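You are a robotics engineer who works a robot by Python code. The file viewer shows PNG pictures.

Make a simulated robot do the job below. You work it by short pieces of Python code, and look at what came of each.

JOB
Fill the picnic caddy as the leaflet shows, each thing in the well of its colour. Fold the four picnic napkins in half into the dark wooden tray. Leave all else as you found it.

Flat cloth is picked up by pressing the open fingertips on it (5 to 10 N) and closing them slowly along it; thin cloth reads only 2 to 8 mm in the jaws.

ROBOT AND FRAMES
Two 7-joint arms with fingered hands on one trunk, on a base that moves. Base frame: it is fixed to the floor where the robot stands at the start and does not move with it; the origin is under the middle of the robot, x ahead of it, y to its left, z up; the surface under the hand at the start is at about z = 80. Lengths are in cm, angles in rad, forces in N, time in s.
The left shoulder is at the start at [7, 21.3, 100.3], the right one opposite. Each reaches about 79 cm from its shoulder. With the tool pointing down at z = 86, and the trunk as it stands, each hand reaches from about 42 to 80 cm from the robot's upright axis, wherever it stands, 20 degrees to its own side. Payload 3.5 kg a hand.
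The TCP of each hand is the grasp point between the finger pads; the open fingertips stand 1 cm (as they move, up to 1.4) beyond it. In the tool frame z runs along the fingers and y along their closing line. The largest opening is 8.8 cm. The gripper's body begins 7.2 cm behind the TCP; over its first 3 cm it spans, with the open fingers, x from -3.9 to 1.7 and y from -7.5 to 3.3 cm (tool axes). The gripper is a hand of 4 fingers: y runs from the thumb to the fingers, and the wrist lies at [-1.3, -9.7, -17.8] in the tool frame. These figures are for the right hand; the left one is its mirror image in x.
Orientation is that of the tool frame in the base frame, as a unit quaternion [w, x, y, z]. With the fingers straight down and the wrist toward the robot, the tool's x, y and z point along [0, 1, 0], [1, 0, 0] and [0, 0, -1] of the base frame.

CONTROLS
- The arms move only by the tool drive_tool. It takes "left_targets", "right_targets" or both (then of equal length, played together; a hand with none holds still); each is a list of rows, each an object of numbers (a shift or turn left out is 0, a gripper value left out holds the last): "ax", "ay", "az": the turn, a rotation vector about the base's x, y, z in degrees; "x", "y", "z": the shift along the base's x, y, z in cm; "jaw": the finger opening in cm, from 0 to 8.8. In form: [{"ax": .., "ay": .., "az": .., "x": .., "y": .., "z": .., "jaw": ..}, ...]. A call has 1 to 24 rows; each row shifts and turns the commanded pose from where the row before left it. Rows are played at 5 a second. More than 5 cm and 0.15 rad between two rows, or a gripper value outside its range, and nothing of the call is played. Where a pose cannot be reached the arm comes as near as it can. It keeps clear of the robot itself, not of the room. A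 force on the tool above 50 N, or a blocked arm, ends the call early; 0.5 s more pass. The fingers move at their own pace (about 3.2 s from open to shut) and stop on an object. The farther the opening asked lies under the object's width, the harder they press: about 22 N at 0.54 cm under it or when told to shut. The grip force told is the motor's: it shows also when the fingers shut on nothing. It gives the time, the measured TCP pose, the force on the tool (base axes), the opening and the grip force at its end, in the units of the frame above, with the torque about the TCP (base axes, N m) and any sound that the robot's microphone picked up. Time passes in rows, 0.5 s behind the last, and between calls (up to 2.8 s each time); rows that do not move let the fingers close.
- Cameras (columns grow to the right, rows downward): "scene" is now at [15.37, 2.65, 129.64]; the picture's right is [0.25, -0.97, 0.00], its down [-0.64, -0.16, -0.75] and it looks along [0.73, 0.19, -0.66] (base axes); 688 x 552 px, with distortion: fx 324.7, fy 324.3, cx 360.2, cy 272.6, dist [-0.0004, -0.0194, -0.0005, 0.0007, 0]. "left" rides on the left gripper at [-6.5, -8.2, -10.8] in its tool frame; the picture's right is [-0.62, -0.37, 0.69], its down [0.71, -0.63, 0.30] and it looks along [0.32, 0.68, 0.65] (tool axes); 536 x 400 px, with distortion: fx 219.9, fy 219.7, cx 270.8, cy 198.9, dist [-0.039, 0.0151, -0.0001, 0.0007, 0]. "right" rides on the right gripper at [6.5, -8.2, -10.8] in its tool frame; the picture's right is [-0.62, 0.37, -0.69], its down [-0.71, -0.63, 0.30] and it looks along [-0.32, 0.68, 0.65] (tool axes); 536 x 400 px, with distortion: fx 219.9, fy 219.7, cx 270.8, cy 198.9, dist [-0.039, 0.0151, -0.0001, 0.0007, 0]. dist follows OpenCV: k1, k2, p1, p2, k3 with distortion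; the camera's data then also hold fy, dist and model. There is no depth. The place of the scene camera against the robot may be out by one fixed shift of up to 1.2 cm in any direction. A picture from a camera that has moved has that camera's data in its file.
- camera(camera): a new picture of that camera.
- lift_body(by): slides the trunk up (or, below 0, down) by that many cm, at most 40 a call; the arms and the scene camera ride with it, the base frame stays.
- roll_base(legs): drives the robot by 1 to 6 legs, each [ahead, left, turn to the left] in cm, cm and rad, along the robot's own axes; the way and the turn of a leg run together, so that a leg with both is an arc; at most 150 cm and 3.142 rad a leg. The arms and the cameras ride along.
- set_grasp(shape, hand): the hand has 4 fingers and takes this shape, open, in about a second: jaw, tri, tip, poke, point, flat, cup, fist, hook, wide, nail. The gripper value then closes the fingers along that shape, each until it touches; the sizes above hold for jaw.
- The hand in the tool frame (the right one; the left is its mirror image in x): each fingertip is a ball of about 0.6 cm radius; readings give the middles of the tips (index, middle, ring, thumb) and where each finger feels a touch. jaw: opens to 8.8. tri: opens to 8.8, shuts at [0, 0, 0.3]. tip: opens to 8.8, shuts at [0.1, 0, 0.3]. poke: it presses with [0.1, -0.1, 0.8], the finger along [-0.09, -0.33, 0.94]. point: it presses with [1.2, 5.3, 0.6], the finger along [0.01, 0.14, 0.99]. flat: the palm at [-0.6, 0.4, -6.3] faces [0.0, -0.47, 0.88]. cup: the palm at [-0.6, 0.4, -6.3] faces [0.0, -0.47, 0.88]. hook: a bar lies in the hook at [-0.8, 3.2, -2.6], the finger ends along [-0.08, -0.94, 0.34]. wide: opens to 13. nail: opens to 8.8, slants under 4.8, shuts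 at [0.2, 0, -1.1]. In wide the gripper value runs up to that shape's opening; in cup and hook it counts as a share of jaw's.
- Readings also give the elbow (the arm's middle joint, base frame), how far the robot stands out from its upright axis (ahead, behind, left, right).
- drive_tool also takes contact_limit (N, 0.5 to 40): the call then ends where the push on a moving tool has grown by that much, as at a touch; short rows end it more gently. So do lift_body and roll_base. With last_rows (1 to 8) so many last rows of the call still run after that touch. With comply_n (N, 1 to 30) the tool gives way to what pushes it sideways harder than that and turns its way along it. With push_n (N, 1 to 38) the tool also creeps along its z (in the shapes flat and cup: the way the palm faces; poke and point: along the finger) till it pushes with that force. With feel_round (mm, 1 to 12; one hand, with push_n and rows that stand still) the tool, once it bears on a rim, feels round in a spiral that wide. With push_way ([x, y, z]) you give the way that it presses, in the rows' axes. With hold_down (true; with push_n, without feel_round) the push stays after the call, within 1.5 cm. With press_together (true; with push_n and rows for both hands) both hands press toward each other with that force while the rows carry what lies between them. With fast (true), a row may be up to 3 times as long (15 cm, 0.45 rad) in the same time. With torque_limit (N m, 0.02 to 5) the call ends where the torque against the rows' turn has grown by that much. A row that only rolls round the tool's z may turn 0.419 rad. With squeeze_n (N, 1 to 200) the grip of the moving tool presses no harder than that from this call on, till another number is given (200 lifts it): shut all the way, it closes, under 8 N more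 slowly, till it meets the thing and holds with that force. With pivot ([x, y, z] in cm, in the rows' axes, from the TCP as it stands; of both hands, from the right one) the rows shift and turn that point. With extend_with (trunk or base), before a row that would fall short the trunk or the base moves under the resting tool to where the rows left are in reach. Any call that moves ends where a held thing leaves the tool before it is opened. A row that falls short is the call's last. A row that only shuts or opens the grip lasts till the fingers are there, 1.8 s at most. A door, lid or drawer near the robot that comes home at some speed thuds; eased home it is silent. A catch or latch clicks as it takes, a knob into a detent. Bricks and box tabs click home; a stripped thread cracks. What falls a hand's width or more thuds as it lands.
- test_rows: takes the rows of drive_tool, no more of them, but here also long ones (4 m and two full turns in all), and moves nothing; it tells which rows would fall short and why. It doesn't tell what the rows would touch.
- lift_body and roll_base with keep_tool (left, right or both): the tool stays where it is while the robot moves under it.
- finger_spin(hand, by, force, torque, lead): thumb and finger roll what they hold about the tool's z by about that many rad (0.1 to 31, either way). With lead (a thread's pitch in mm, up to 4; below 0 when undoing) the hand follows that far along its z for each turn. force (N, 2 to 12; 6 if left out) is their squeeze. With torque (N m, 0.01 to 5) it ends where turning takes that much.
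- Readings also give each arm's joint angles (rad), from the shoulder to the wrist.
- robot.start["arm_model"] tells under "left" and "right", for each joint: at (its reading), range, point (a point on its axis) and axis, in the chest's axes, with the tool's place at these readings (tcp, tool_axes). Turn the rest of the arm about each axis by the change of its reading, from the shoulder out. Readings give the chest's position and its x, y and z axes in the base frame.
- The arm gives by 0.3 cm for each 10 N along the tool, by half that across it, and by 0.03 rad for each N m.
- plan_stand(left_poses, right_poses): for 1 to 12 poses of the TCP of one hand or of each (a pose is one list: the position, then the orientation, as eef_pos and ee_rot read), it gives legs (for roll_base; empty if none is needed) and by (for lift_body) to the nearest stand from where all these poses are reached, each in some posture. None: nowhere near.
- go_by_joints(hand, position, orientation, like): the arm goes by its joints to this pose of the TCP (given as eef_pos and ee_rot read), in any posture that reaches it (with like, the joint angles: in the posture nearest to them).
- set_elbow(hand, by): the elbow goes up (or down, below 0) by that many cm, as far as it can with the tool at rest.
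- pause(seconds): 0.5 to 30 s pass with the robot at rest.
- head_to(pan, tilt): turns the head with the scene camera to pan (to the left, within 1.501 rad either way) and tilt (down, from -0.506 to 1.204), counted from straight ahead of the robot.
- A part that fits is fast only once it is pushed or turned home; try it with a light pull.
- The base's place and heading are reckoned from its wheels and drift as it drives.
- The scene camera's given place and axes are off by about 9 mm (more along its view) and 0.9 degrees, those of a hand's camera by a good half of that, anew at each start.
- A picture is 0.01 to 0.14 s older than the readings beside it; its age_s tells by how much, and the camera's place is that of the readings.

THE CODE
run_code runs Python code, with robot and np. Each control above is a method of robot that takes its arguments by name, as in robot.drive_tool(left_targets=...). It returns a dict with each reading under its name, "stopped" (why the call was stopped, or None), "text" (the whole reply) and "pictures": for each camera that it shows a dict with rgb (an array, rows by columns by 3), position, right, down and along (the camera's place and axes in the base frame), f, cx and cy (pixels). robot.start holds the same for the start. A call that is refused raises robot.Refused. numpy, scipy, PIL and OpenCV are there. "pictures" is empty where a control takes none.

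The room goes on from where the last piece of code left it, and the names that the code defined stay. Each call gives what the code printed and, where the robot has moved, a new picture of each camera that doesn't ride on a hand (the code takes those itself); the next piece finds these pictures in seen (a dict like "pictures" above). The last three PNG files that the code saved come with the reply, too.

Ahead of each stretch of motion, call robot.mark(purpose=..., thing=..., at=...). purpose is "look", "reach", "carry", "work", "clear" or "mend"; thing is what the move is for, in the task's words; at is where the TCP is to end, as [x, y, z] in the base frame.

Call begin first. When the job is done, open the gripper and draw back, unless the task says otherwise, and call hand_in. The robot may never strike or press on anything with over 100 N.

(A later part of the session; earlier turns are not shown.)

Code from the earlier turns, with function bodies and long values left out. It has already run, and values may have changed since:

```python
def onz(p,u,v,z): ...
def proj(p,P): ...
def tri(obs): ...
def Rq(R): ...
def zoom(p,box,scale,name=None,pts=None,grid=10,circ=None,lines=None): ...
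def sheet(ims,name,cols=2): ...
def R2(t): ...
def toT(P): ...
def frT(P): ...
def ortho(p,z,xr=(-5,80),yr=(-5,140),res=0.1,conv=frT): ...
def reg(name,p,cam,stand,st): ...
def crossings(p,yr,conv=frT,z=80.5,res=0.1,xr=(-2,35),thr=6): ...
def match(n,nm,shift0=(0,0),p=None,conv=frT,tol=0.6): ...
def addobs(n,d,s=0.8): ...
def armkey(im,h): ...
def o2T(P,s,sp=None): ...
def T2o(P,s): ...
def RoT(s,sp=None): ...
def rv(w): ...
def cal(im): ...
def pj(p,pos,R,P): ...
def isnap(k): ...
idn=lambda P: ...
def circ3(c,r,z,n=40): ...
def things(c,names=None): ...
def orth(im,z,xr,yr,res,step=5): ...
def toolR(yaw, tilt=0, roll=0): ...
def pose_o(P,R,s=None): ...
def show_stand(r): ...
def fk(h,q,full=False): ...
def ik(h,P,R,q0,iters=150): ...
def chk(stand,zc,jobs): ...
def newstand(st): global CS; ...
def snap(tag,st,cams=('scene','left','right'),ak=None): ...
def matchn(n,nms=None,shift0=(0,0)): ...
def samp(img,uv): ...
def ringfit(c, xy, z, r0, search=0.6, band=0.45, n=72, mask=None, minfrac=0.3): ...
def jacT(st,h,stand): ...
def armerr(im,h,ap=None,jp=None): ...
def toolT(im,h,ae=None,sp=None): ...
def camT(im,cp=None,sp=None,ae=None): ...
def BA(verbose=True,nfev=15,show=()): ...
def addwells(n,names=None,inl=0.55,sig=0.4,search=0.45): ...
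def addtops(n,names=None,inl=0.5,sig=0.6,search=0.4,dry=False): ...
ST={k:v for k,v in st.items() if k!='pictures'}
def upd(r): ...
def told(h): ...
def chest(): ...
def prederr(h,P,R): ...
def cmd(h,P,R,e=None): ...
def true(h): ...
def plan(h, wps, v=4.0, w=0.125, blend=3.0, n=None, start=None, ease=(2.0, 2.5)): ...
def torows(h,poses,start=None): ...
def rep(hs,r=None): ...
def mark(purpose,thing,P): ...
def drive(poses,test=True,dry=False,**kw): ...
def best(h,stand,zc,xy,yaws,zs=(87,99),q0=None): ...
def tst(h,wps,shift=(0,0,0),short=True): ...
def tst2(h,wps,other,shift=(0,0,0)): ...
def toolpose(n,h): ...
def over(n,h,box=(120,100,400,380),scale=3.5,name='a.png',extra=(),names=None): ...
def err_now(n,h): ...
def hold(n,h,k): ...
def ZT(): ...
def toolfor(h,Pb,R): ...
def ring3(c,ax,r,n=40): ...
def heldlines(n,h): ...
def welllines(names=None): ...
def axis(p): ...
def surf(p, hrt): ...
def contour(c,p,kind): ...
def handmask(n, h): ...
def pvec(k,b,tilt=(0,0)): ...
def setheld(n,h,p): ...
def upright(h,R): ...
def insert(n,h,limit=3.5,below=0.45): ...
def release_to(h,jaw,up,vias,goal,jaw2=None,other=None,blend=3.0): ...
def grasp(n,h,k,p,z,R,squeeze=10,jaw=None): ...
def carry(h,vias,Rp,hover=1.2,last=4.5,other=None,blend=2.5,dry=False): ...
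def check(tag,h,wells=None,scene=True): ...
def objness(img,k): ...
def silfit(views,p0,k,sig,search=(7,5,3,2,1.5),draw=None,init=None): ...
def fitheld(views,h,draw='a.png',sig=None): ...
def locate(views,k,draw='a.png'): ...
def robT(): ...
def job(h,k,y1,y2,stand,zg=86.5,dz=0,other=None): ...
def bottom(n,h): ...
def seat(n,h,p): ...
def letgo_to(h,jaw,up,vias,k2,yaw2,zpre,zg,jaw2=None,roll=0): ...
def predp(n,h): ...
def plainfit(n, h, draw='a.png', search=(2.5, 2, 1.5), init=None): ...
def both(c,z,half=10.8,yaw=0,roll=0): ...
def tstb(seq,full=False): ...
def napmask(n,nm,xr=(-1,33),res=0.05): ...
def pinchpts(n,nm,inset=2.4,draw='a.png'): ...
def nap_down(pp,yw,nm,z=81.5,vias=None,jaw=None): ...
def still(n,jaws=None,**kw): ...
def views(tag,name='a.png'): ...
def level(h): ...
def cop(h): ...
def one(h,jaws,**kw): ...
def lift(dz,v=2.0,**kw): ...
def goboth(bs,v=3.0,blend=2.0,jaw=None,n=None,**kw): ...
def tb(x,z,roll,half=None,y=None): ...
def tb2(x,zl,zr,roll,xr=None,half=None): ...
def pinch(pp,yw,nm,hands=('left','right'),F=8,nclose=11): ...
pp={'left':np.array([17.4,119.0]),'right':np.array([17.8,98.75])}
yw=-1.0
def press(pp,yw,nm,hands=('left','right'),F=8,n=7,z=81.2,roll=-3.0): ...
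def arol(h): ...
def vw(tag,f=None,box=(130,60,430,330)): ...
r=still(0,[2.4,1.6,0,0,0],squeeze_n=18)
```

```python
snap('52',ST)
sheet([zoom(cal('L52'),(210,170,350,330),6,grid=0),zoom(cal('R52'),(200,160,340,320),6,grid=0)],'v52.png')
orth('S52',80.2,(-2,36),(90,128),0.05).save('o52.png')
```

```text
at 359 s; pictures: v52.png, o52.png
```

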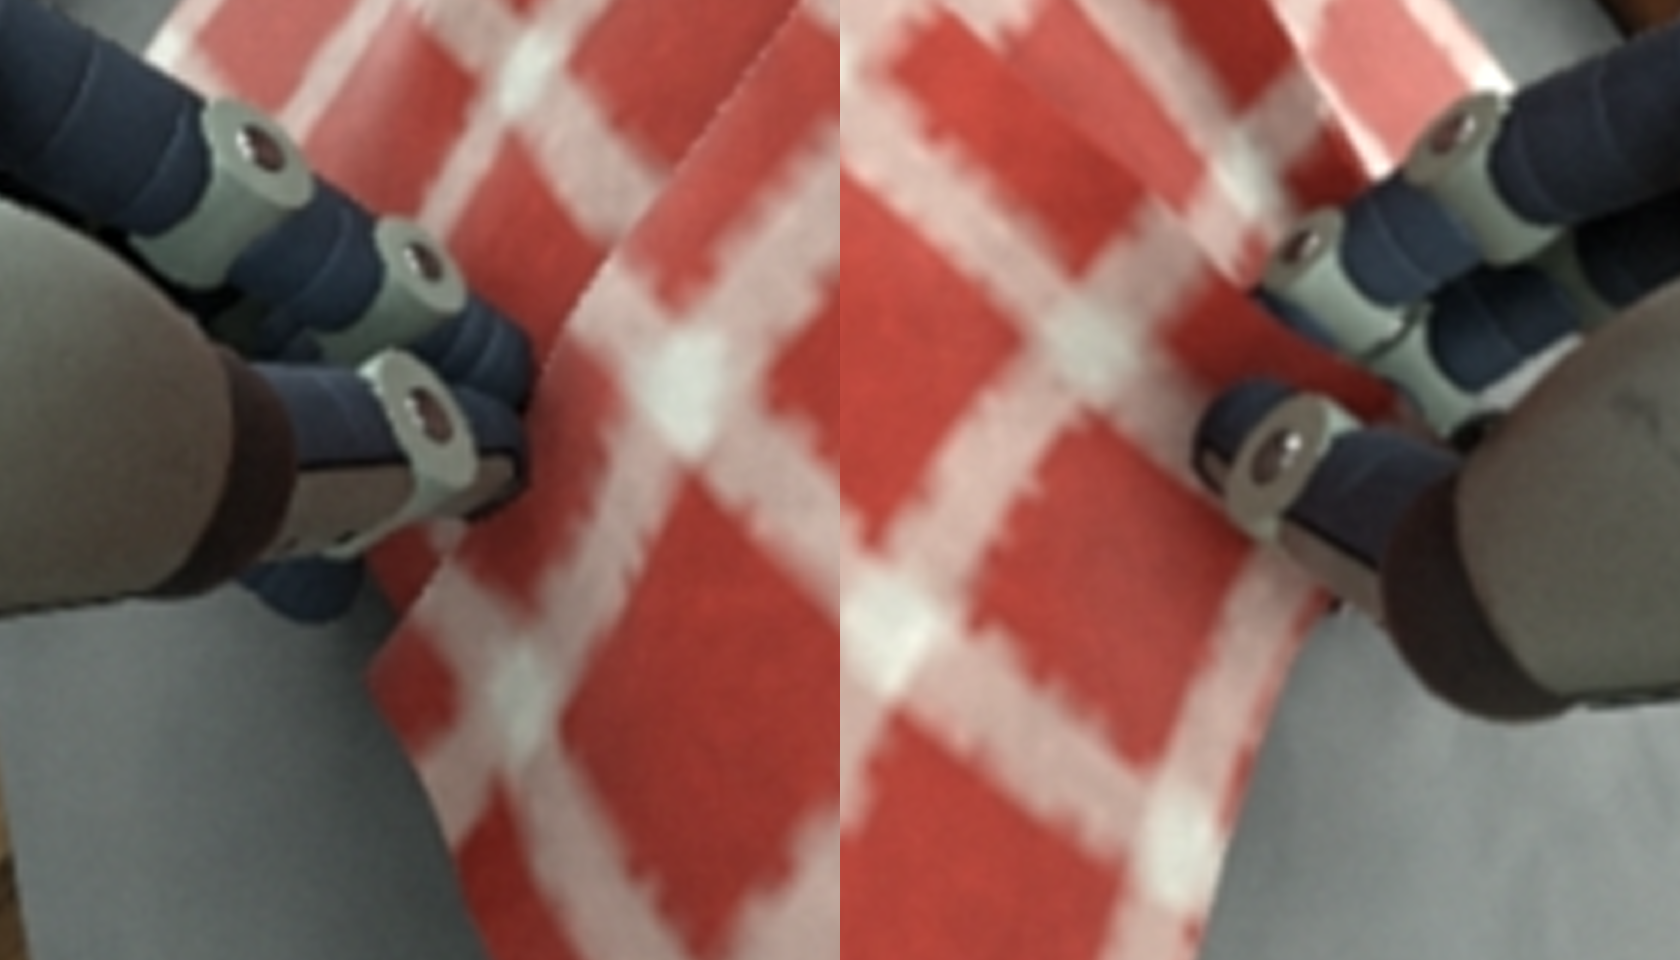

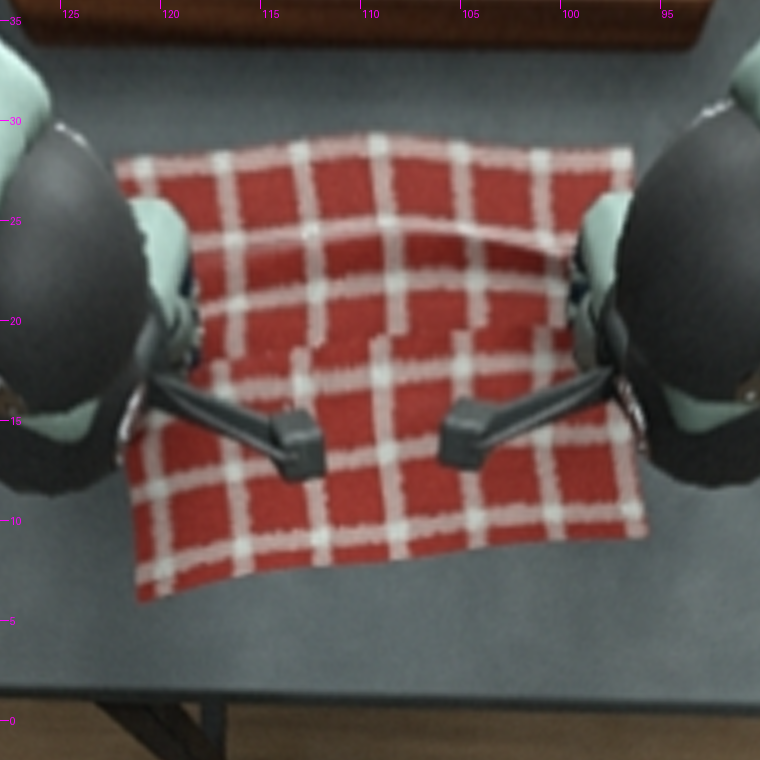

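```python
mark('mend','red napkin',[17.5,119,83])
gl=cmd('left',[17.5,118.8,83.3],toolR(yw,0,-1));gr=cmd('right',[17.8,98.7,84.0],toolR(yw))
dl=plan('left',[(gl[0],gl[1],None)],n=5);dr=plan('right',[(gr[0],gr[1],None)],n=8)
dl=[(p,R_,None if i<1 else 5.0) for i,(p,R_,j) in enumerate(dl)];dl+=[dl[-1]]*3
r=drive({'left':dl,'right':dr},squeeze_n=14)
vw('53');orth('S53',80.2,(-2,36),(90,128),0.05).save('o53.png')
```

```text
left t 361.4 true [ 17.5  118.84  83.1 ] yaw -0.9 z [ 0.01 -0.   -1.  ] F [ 0.09 -0.44  0.3 ] w 4.82 g 0.0 stop None
right t 361.4 true [17.82 98.62 84.01] yaw -1.0 z [-0. -0. -1.] F [ 0.19 -0.24 -0.3 ] w 0.79 g 14.6 stop None
at 361 s; pictures: scene, v53.png, o53.png
```

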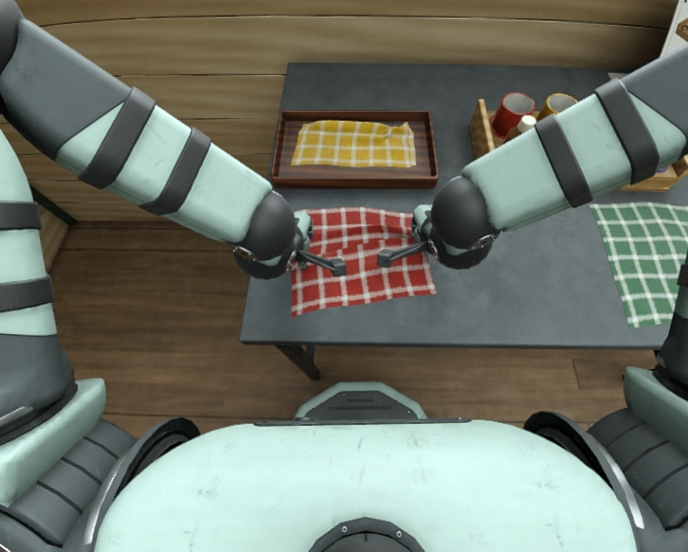

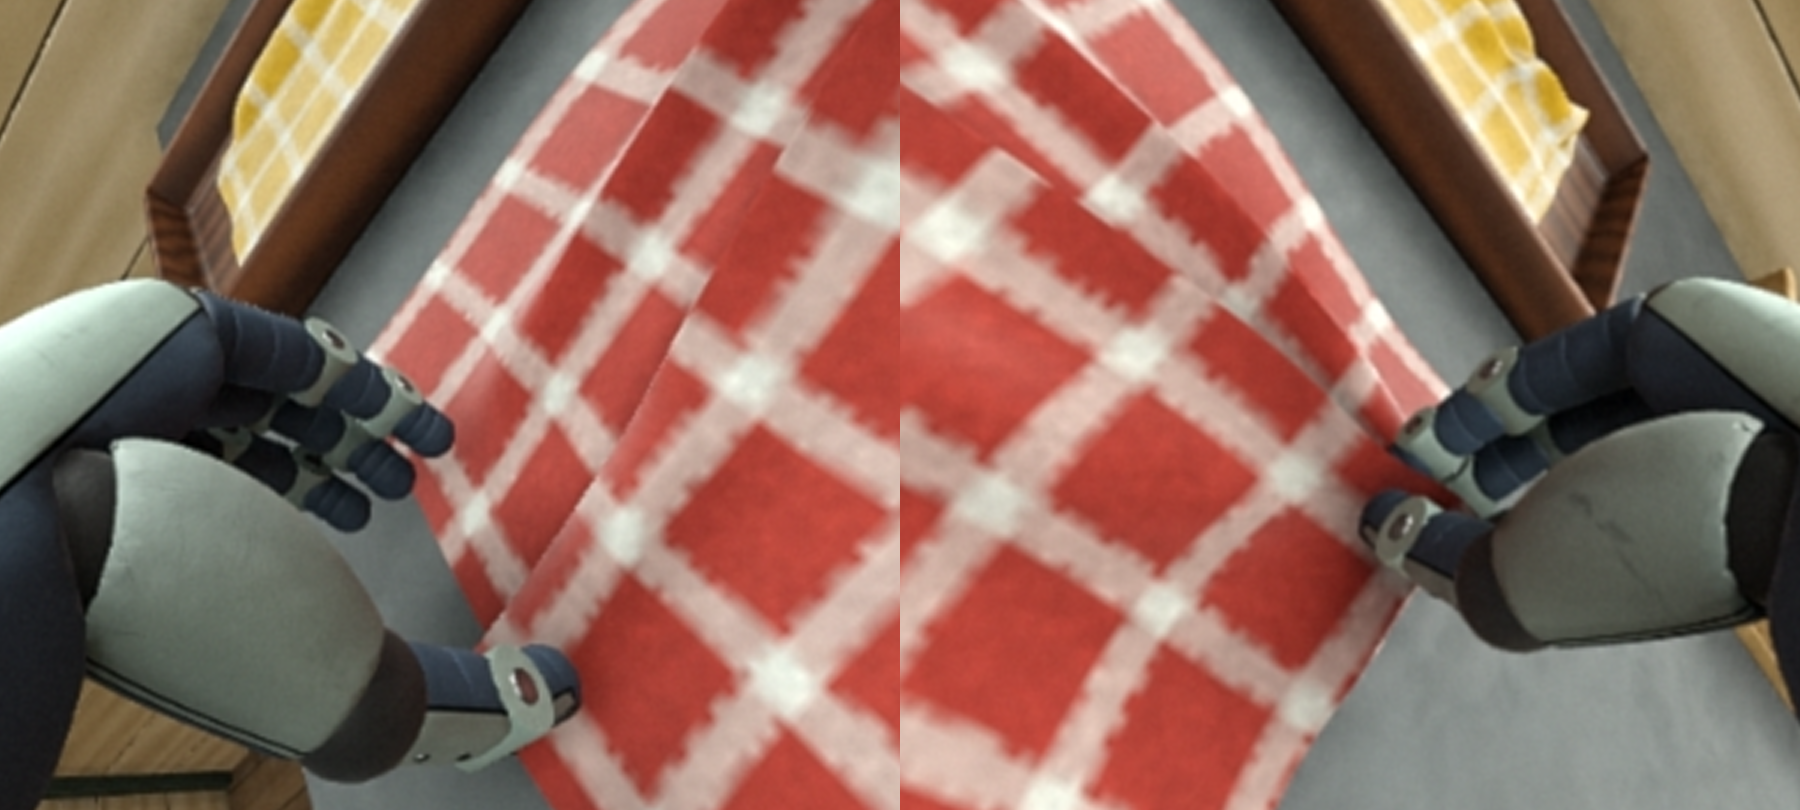

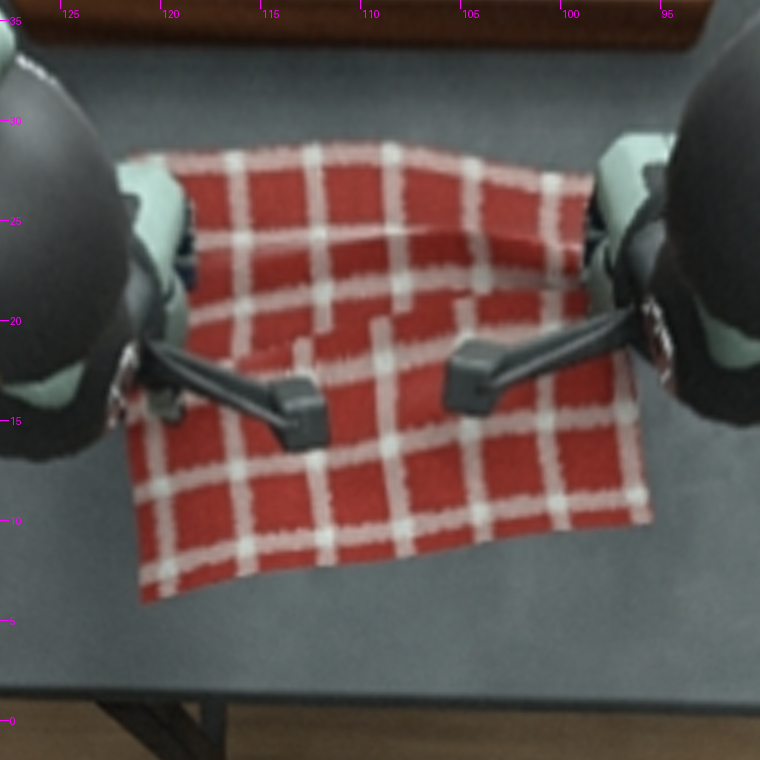

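```python
def sp(n,ox,oy,z=80.2,xr=(-2,36),yr=(90,128),res=0.05):
    P=np.array([xr[1]-oy*res,yr[1]-ox*res,z]);return np.ravel(proj(cal(n),P))[:2]
lp=lambda u,v,b=(130,60):(u/3+b[0],v/3+b[1])
for nm,(l,s) in {'5th c2':((625,535),(238,383)),'5th c3':((748,382),(305,373)),'3rd c2':((557,392),(241,305)),'6th c2':((785,680),(238,472)),'2nd c2':((497,328),(238,240)),'crest c2':((592,483),(234,358)),'crest c3':((680,325),(303,338))}.items():
    print(nm,tri([(cal('L53'),*lp(*l)),(cal('S53'),*sp('S53',*s))]))
print(onz(cal('L53'),*lp(470,522),80.3),onz(cal('L53'),*lp(482,640),81.3),onz(cal('L53'),*lp(460,590),80.3))
```

```text
5th c2 (array([ 14.46, 115.54,  84.53]), [np.float64(0.11282039922894718), np.float64(0.11282039922894695)])
5th c3 (array([ 17.39, 112.74,  79.92]), [np.float64(0.09931624087463801), np.float64(0.09931624087464756)])
3rd c2 (array([ 21.1 , 115.98,  79.64]), [np.float64(0.0426457462769212), np.float64(0.04264574627691264)])
6th c2 (array([ 12.68, 116.21,  79.61]), [np.float64(0.03509982935390687), np.float64(0.035099829353894954)])
2nd c2 (array([ 24.21, 116.06,  79.91]), [np.float64(0.08082148020656786), np.float64(0.08082148020660312)])
crest c2 (array([ 17.14, 116.13,  81.81]), [np.float64(0.0876484453724116), np.float64(0.08764844537240055)])
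crest c3 (array([ 18.29, 112.75,  81.62]), [np.float64(0.009501421042087918), np.float64(0.00950142104209993)])
[ 19.77 119.8   80.3 ] [ 16.52 120.51  81.3 ] [ 18.52 121.04  80.3 ]
at 361 s; pictures: none, as the robot has not moved
```

```python
pp['left']=np.array([17.4,118.4])
mark('mend','red napkin',np.r_[pp['left'],81])
g=cmd('left',np.r_[pp['left'],81.5],toolR(yw,0,-0.7))
r=drive({'left':plan('left',[(g[0],g[1],None)],n=3)})
r=press(pp,yw,'red',hands=('left',),F=9,n=6,z=81.2,roll=-0.7);print(arol('left'))
vw('54')
```

```text
left t 362.4 true [ 17.44 118.36  81.48] yaw -0.9 z [ 0.01  0.   -1.  ] F [-0.33 -0.39  0.2 ] w 4.82 g 0.1 stop None
left t 364.1 true [ 17.37 118.4   81.04] yaw -1.2 z [ 0.01 -0.   -1.  ] F [-0.09  1.08 11.6 ] w 5.15 g 0.0 stop None
left [[-0.51, 3.12, 0.44], [0.88, 3.05, 0.21], [2.26, 3.16, 0.03], [-0.03, -3.16, 0.3]] (-11.6, -1.63) None
-0.54
at 364 s; pictures: scene, v54.png
```

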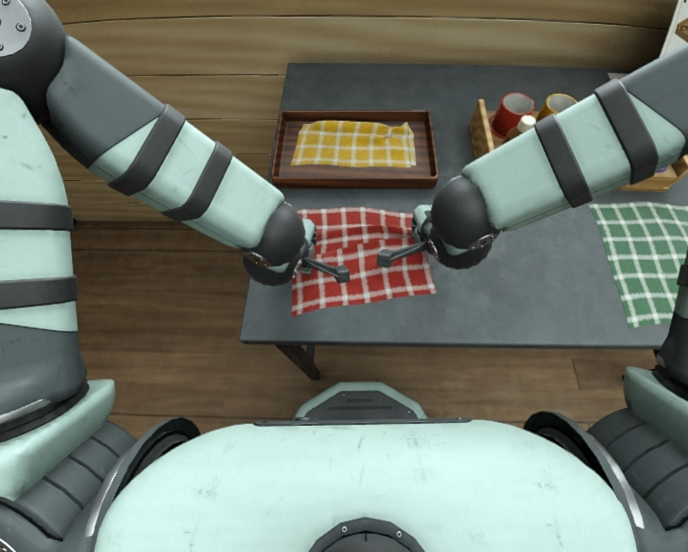

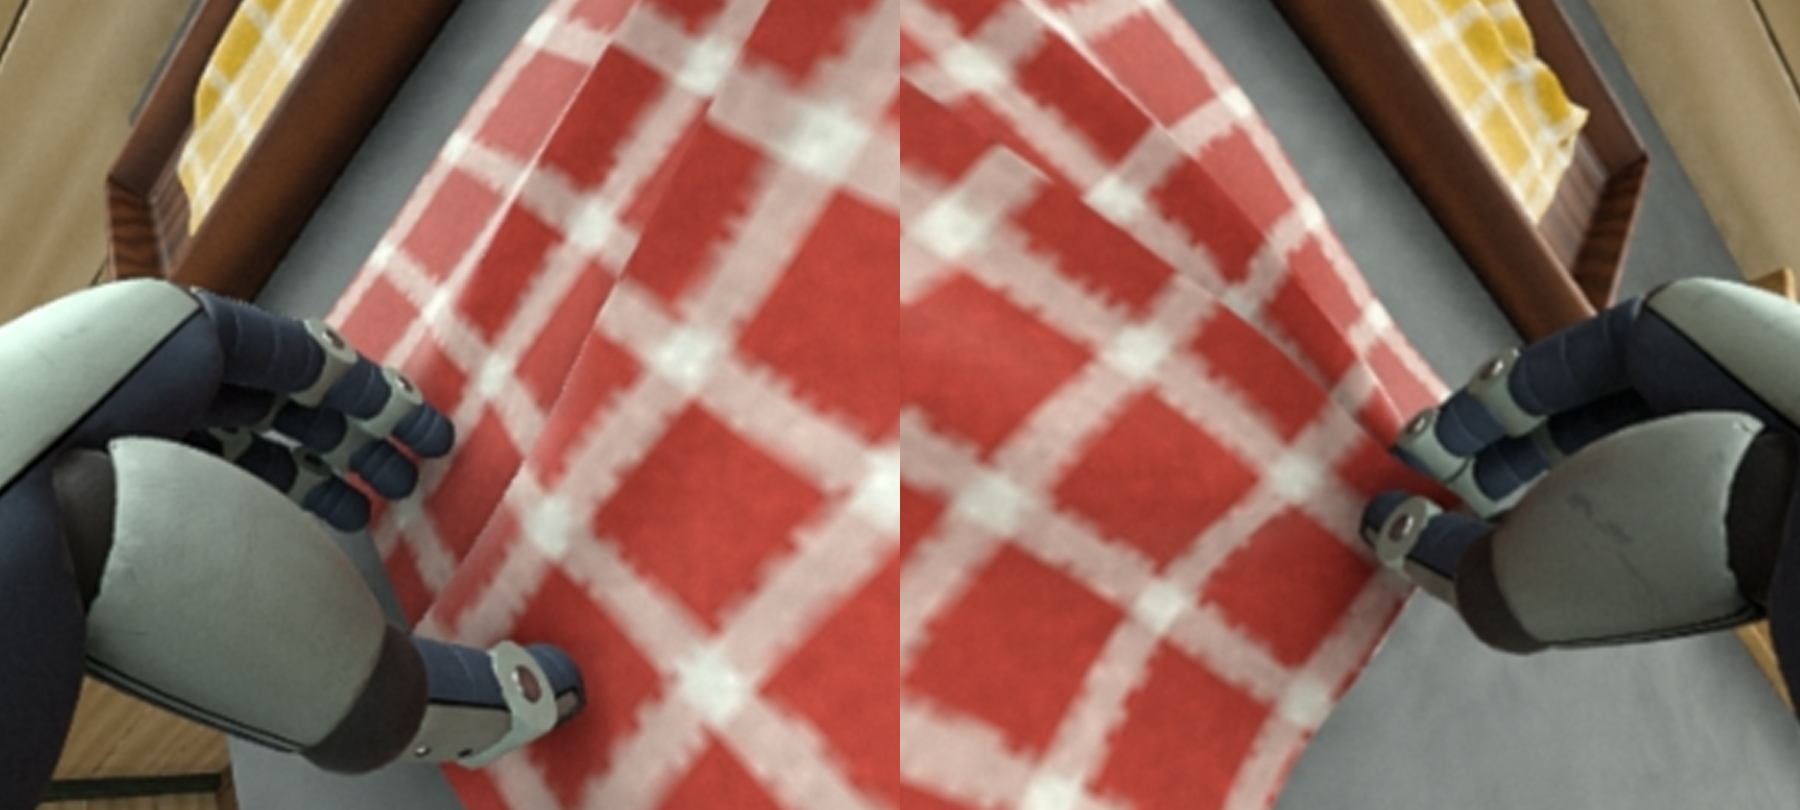

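```python
r=one('left',[4.4,3.8,3.2,2.7],squeeze_n=18)
vw('55')
```

```text
left t 366.3 true [ 17.43 118.34  81.  ] yaw -1.3 z [ 0.02 -0.   -1.  ] F [ 1.55 -0.18  9.2 ] w 2.92 g 0.0 stop None
[[-0.48, 1.92, 0.33], [0.91, 2.01, 0.27], [2.3, 1.99, 0.02], [-0.02, -2.02, 0.18]] (-9.2, 0.43) []
at 367 s; pictures: scene, v55.png
```

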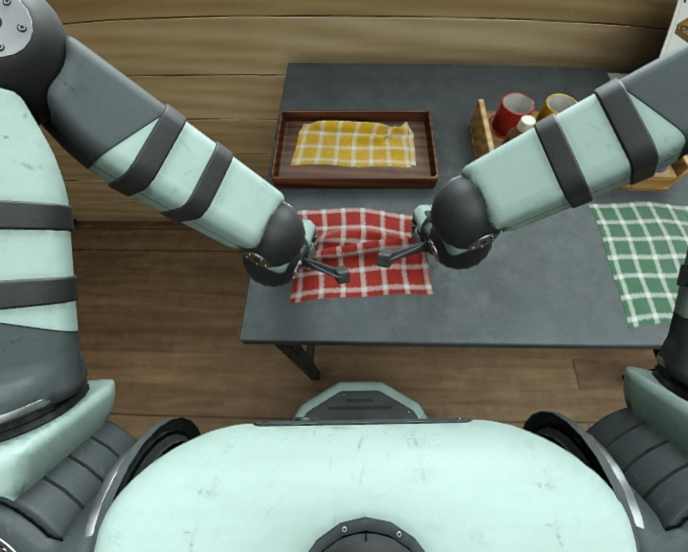

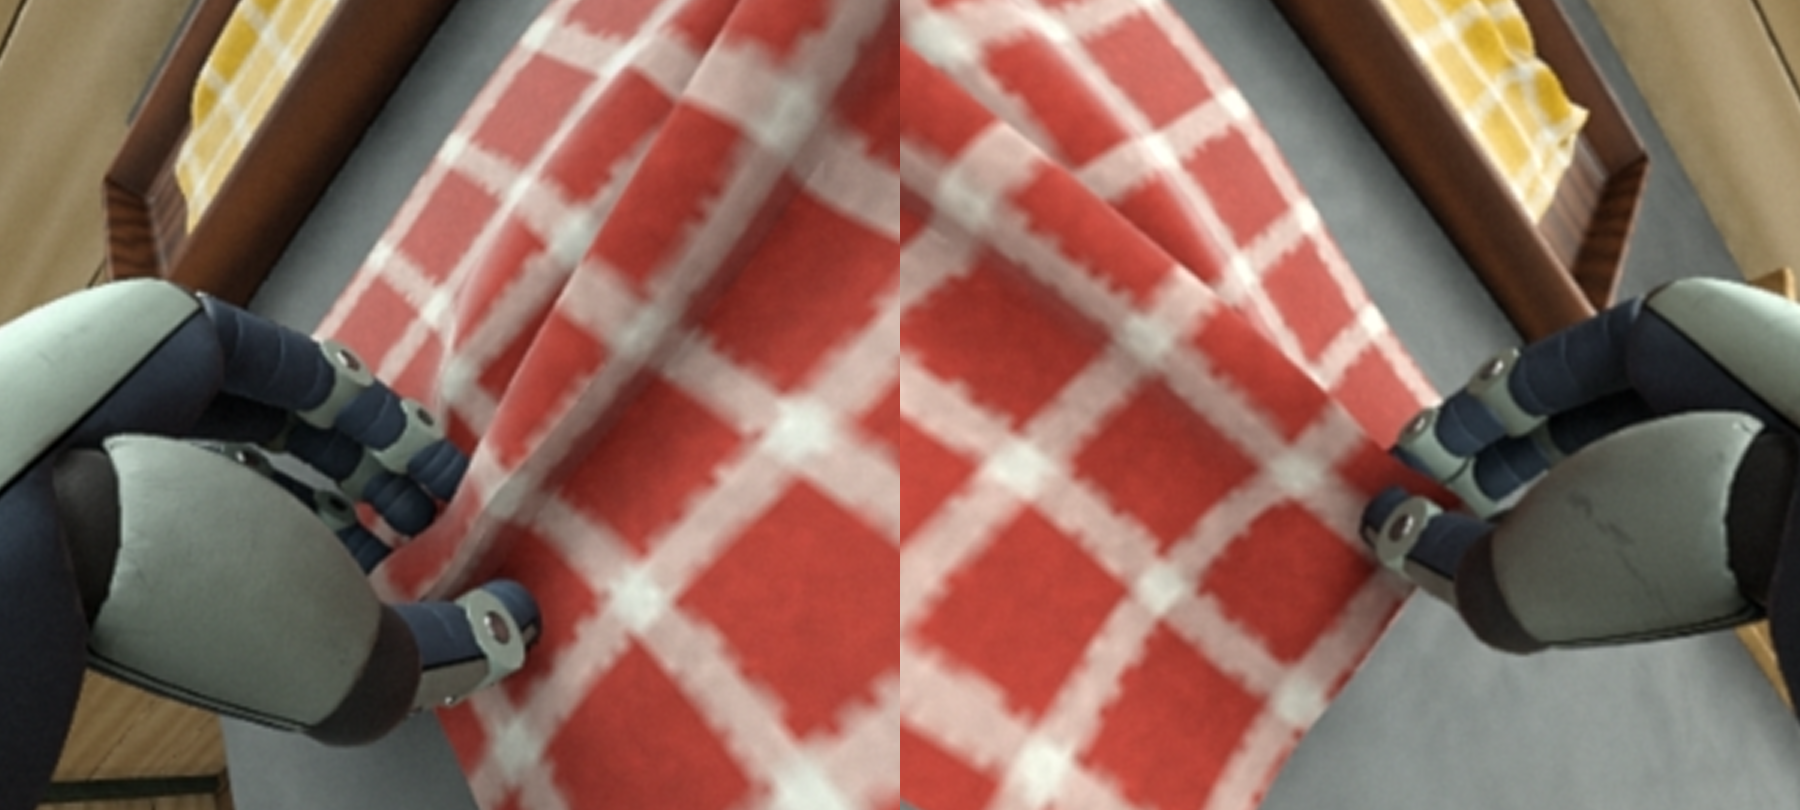

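```python
r=one('left',[2.1,1.5,0,0,0],squeeze_n=14)
vw('56');orth('S56',80.2,(-2,36),(90,128),0.05).save('o56.png')
```

```text
left t 368.8 true [ 17.49 118.33  80.94] yaw -1.3 z [ 0.02 -0.   -1.  ] F [ 2.54 -0.15  7.8 ] w 0.97 g 13.6 stop None
[[-0.49, 0.9, 0.3], [0.99, 0.95, 0.34], [2.34, 0.74, 0.0], [-0.09, -0.31, 0.04]] (-7.7, 0.17) []
at 369 s; pictures: scene, v56.png, o56.png
```

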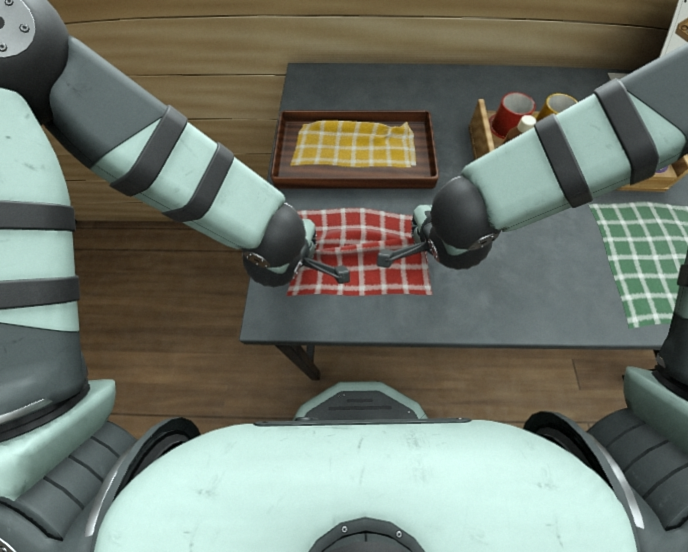

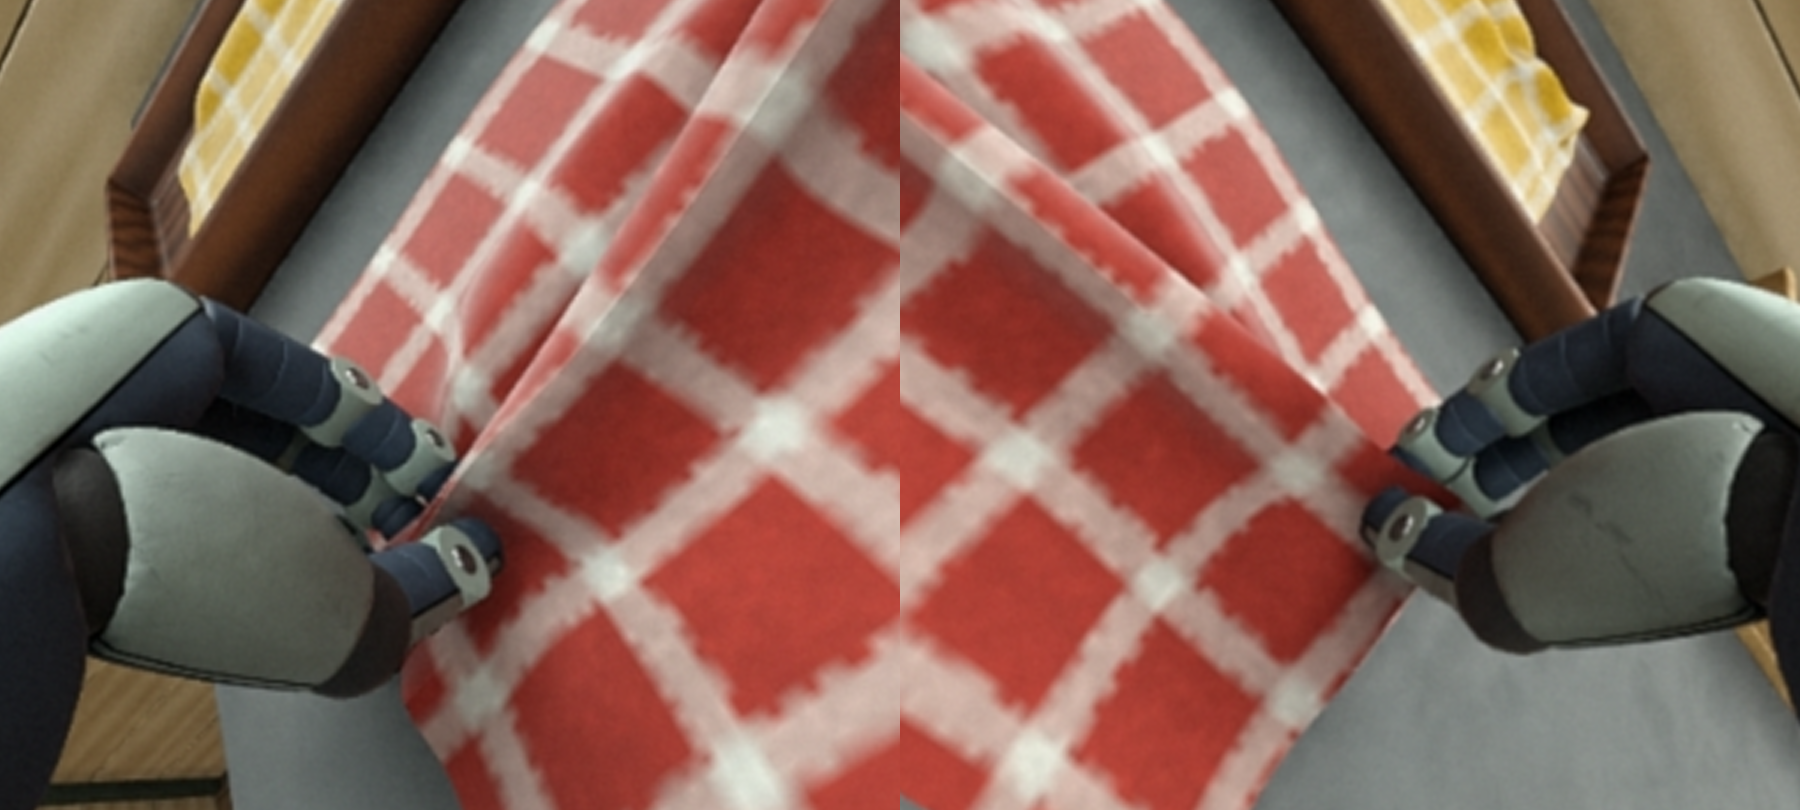

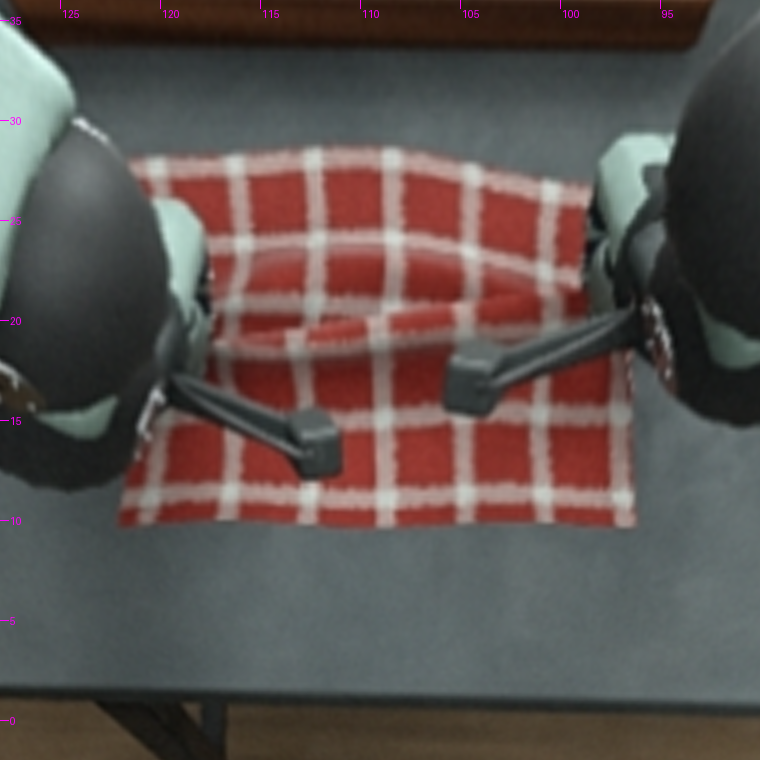

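```python
YT=109.7;HF=9.8
mark('carry','red napkin',[24,YT+HF,94.5])
r=goboth([both((17.8,108.6),87,9.8),both((20,109.2),93.5,9.8),both((24,YT),94.8,9.8)],v=2.5,blend=2.5)
snap('57',ST);sheet([zoom(cal(n+'57'),(0,0,536,400),1.7,grid=0) for n in('L','R')],'v57.png')
zoom(cal('S57'),(250,90,480,300),4,'s57.png',grid=0)
```

```text
left t 371.2 true [ 23.83 119.61  94.53] yaw 0.1 z [-0.01 -0.   -1.  ] F [ 0.25 -0.31  0.2 ] w 0.5 g 14.3 stop None
right t 371.2 true [24.03 99.91 94.78] yaw -0.0 z [ 0.  0. -1.] F [ 0.34 -0.11 -0.7 ] w 0.79 g 13.3 stop None
at 372 s; pictures: scene, v57.png, s57.png
```

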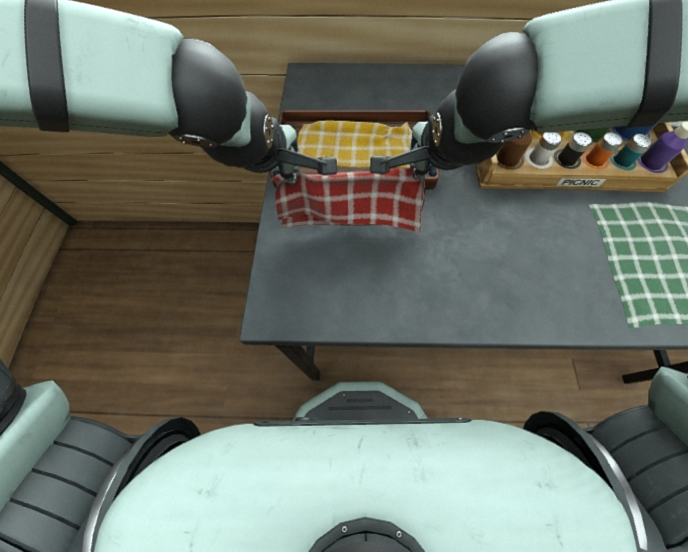

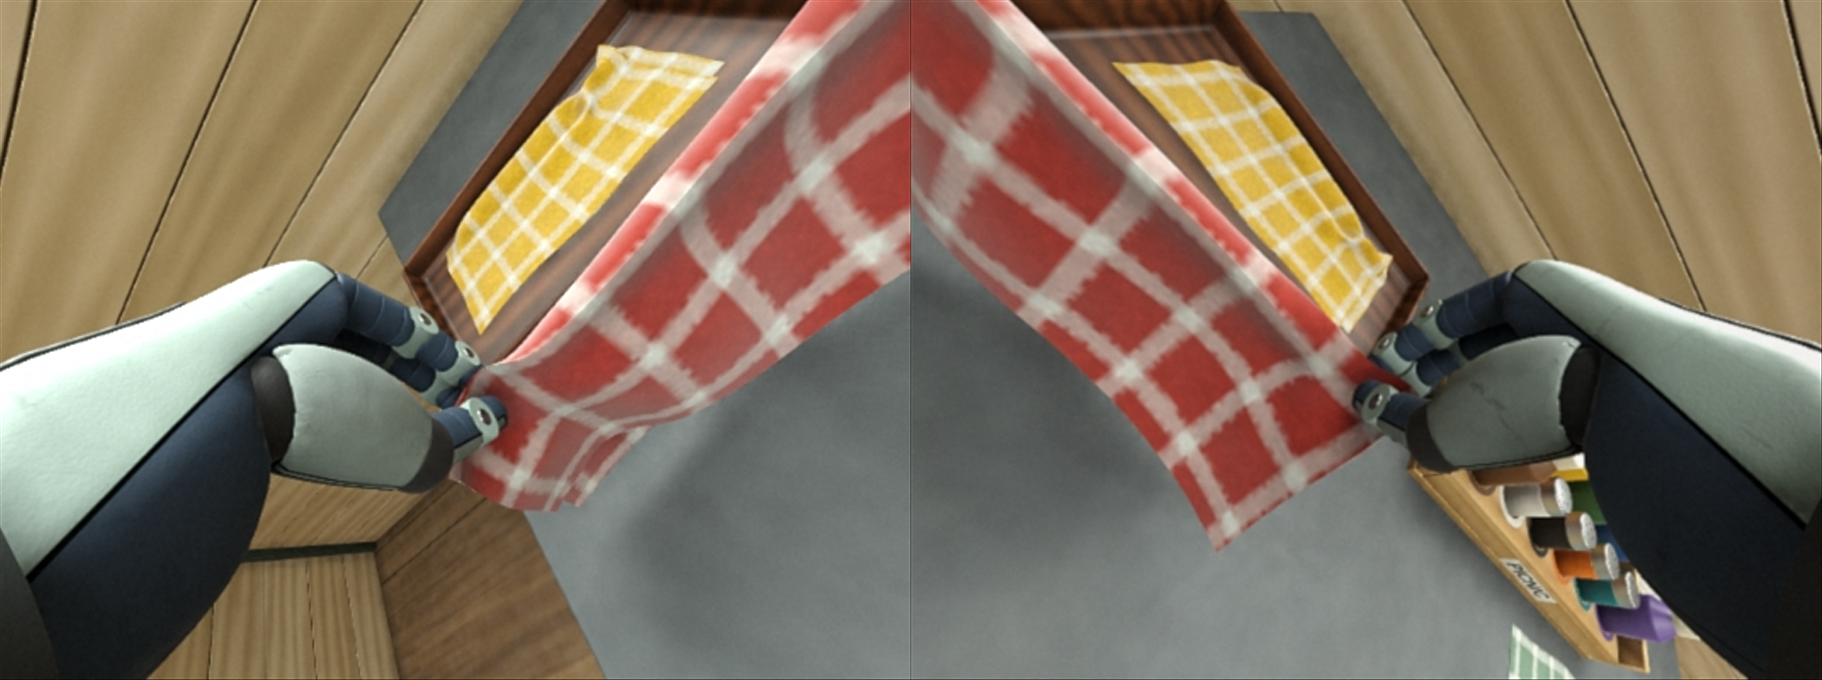

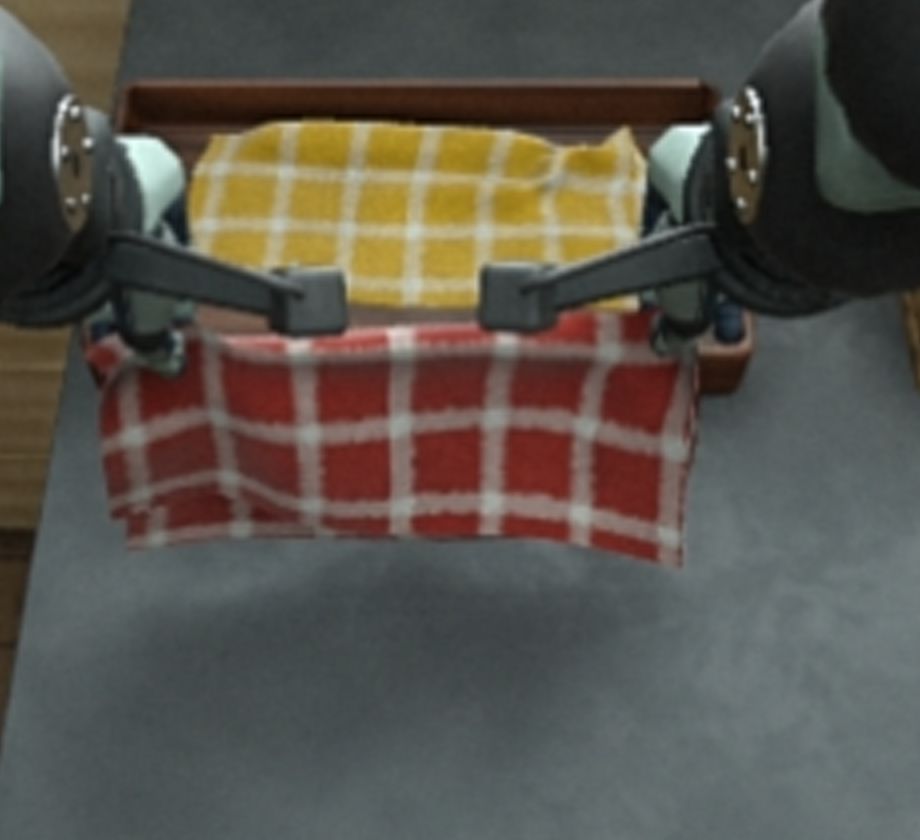

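```python
mark('carry','red napkin',[47.3,YT+HF,83])
r=goboth([tb(26.5,91.0,0),tb(34,89.3,-2),tb(40,87.5,-6),tb(45,85.5,-9),tb(47.3,83.0,-10)],v=2.0,blend=2.0)
snap('58',ST);sheet([zoom(cal(n+'58'),(0,0,536,400),1.7,grid=0) for n in('L','R')],'v58.png')
orth('S58',81.2,(28,58),(90,130),0.045).save('o58.png')
```

```text
left t 375.7 true [ 47.48 119.5   83.01] yaw -1.0 z [ 0.17  0.   -0.98] F [-0.17 -0.26  0.1 ] w 0.5 g 13.5 stop None
right t 375.7 true [47.23 99.96 82.94] yaw -0.7 z [ 0.17 -0.   -0.99] F [ 0.06 -0.08 -0.5 ] w 0.79 g 13.8 stop None
at 376 s; pictures: scene, v58.png, o58.png
```

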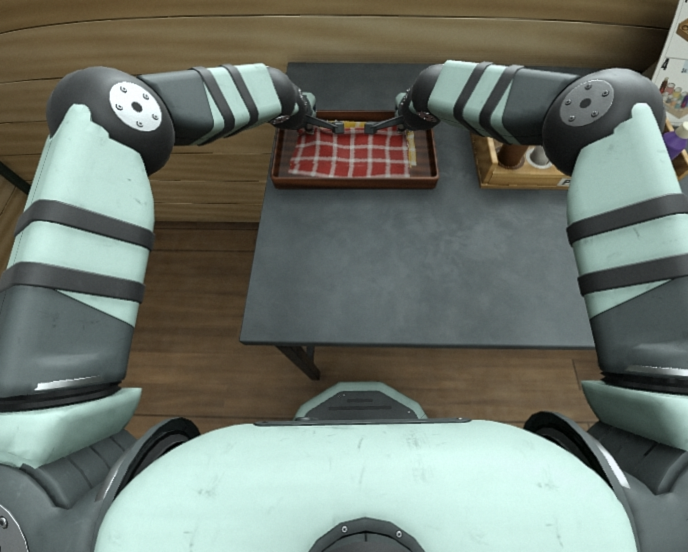

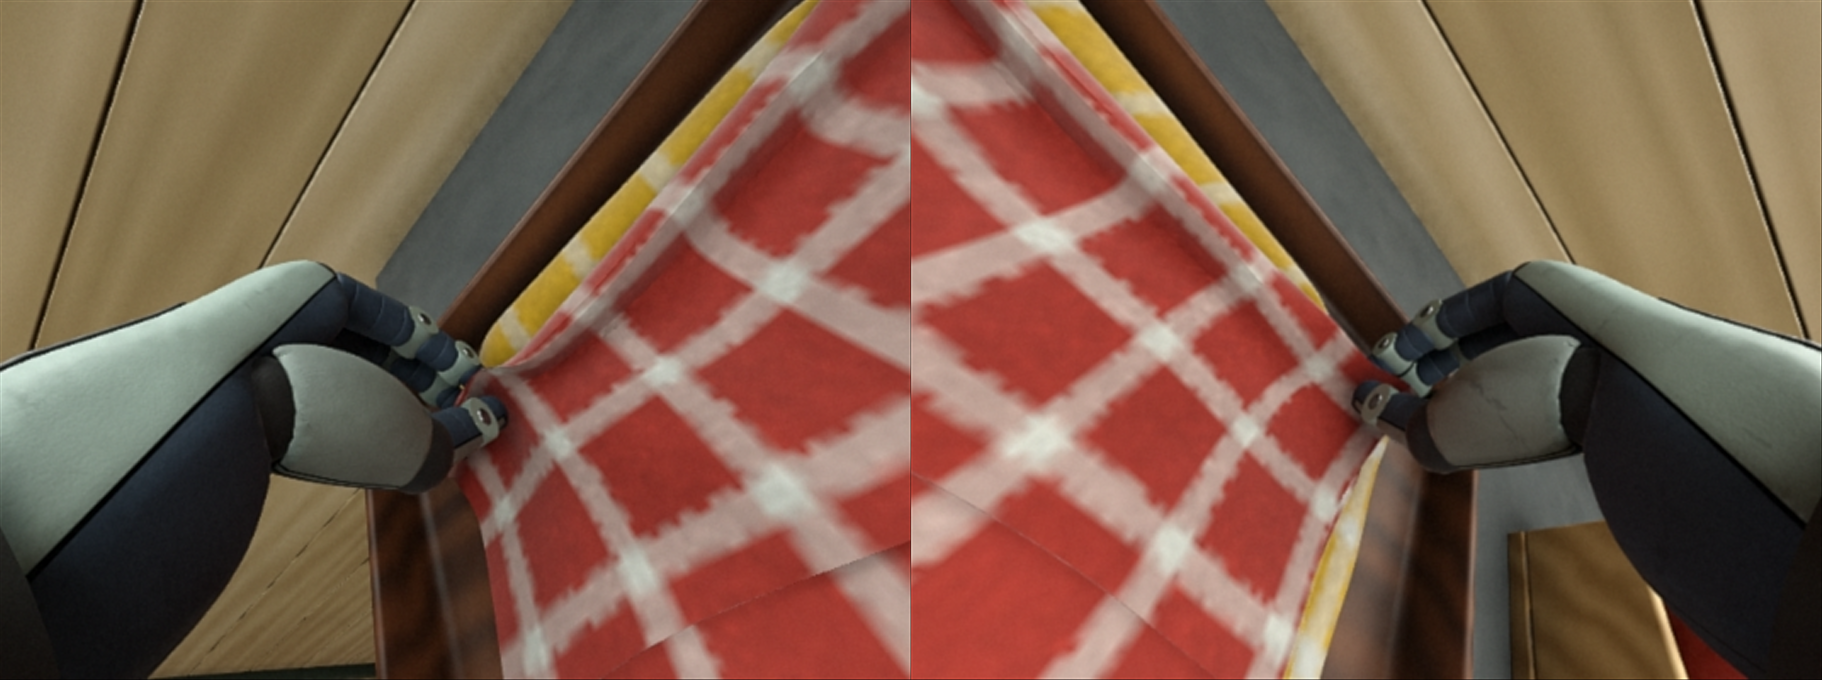

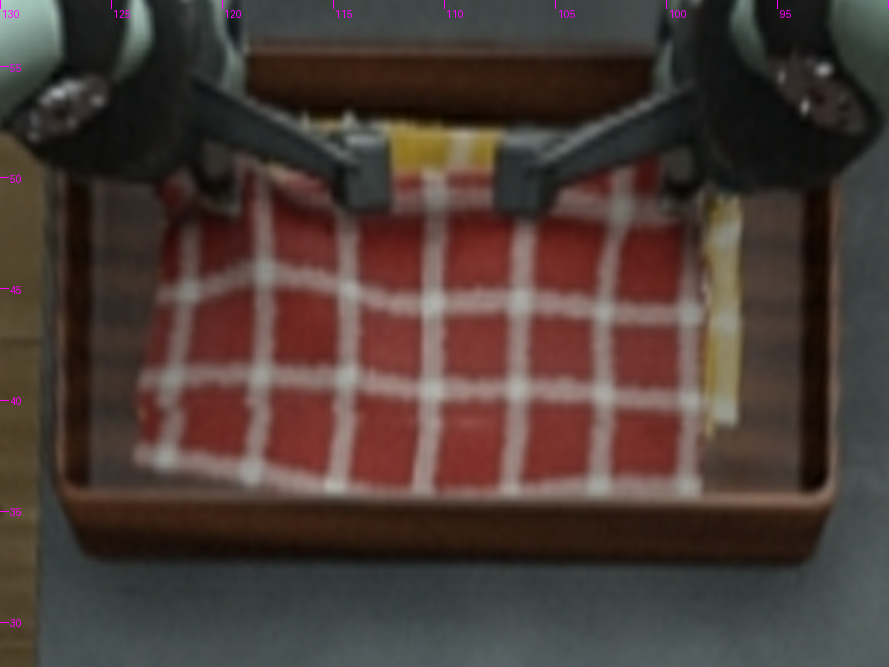

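```python
mark('work','red napkin',[46,YT+HF,82])
def rowsboth(bs,jaws,**kw):
    d={h:[cmd(h,*b[h])+(j,) for b,j in zip(bs,jaws)] for h in('left','right')};return drive(d,**kw)
bs=[tb(47.7,82.5,-10),tb(47.9,82.2,-10)]+[tb(47.9,82.2,-10)]*3
r=rowsboth(bs,[None]*5,push_n=2.5,push_way=[0,0,-1])
zc={h:true(h)[0][2] for h in pp}
bs=[tb2(x,zc['left'],zc['right'],-10) for x in(47.8,47.6,47.3,47.0,46.7,46.4,46.2)]
r=rowsboth(bs,[2.8]*7,push_n=2.5,push_way=[0,0,-1])
def vt(tag):
    snap(tag,ST);sheet([zoom(cal(n+tag),(0,0,536,400),1.7,grid=0) for n in('L','R')],'v%s.png'%tag)
    orth('S'+tag,81.2,(28,58),(90,130),0.045).save('o%s.png'%tag)
vt('59')
```

```text
left t 376.9 true [ 48.05 119.46  81.93] yaw -0.5 z [ 0.17  0.   -0.99] F [-0.47 -0.37  1.5 ] w 0.5 g 14.0 stop None
right t 376.9 true [47.78 99.92 81.98] yaw -0.7 z [ 0.17 -0.   -0.99] F [-0.62  0.14  2.5 ] w 0.79 g 13.6 stop None
left t 378.8 true [ 46.32 119.51  82.21] yaw -0.8 z [ 0.17 -0.01 -0.99] F [0.45 0.23 4.3 ] w 2.88 g 0.2 stop None
right t 378.8 true [46.05 99.83 82.22] yaw -0.7 z [ 0.17 -0.   -0.98] F [ 0.89 -0.32  4.2 ] w 2.99 g 0.1 stop None
at 379 s; pictures: scene, v59.png, o59.png
```

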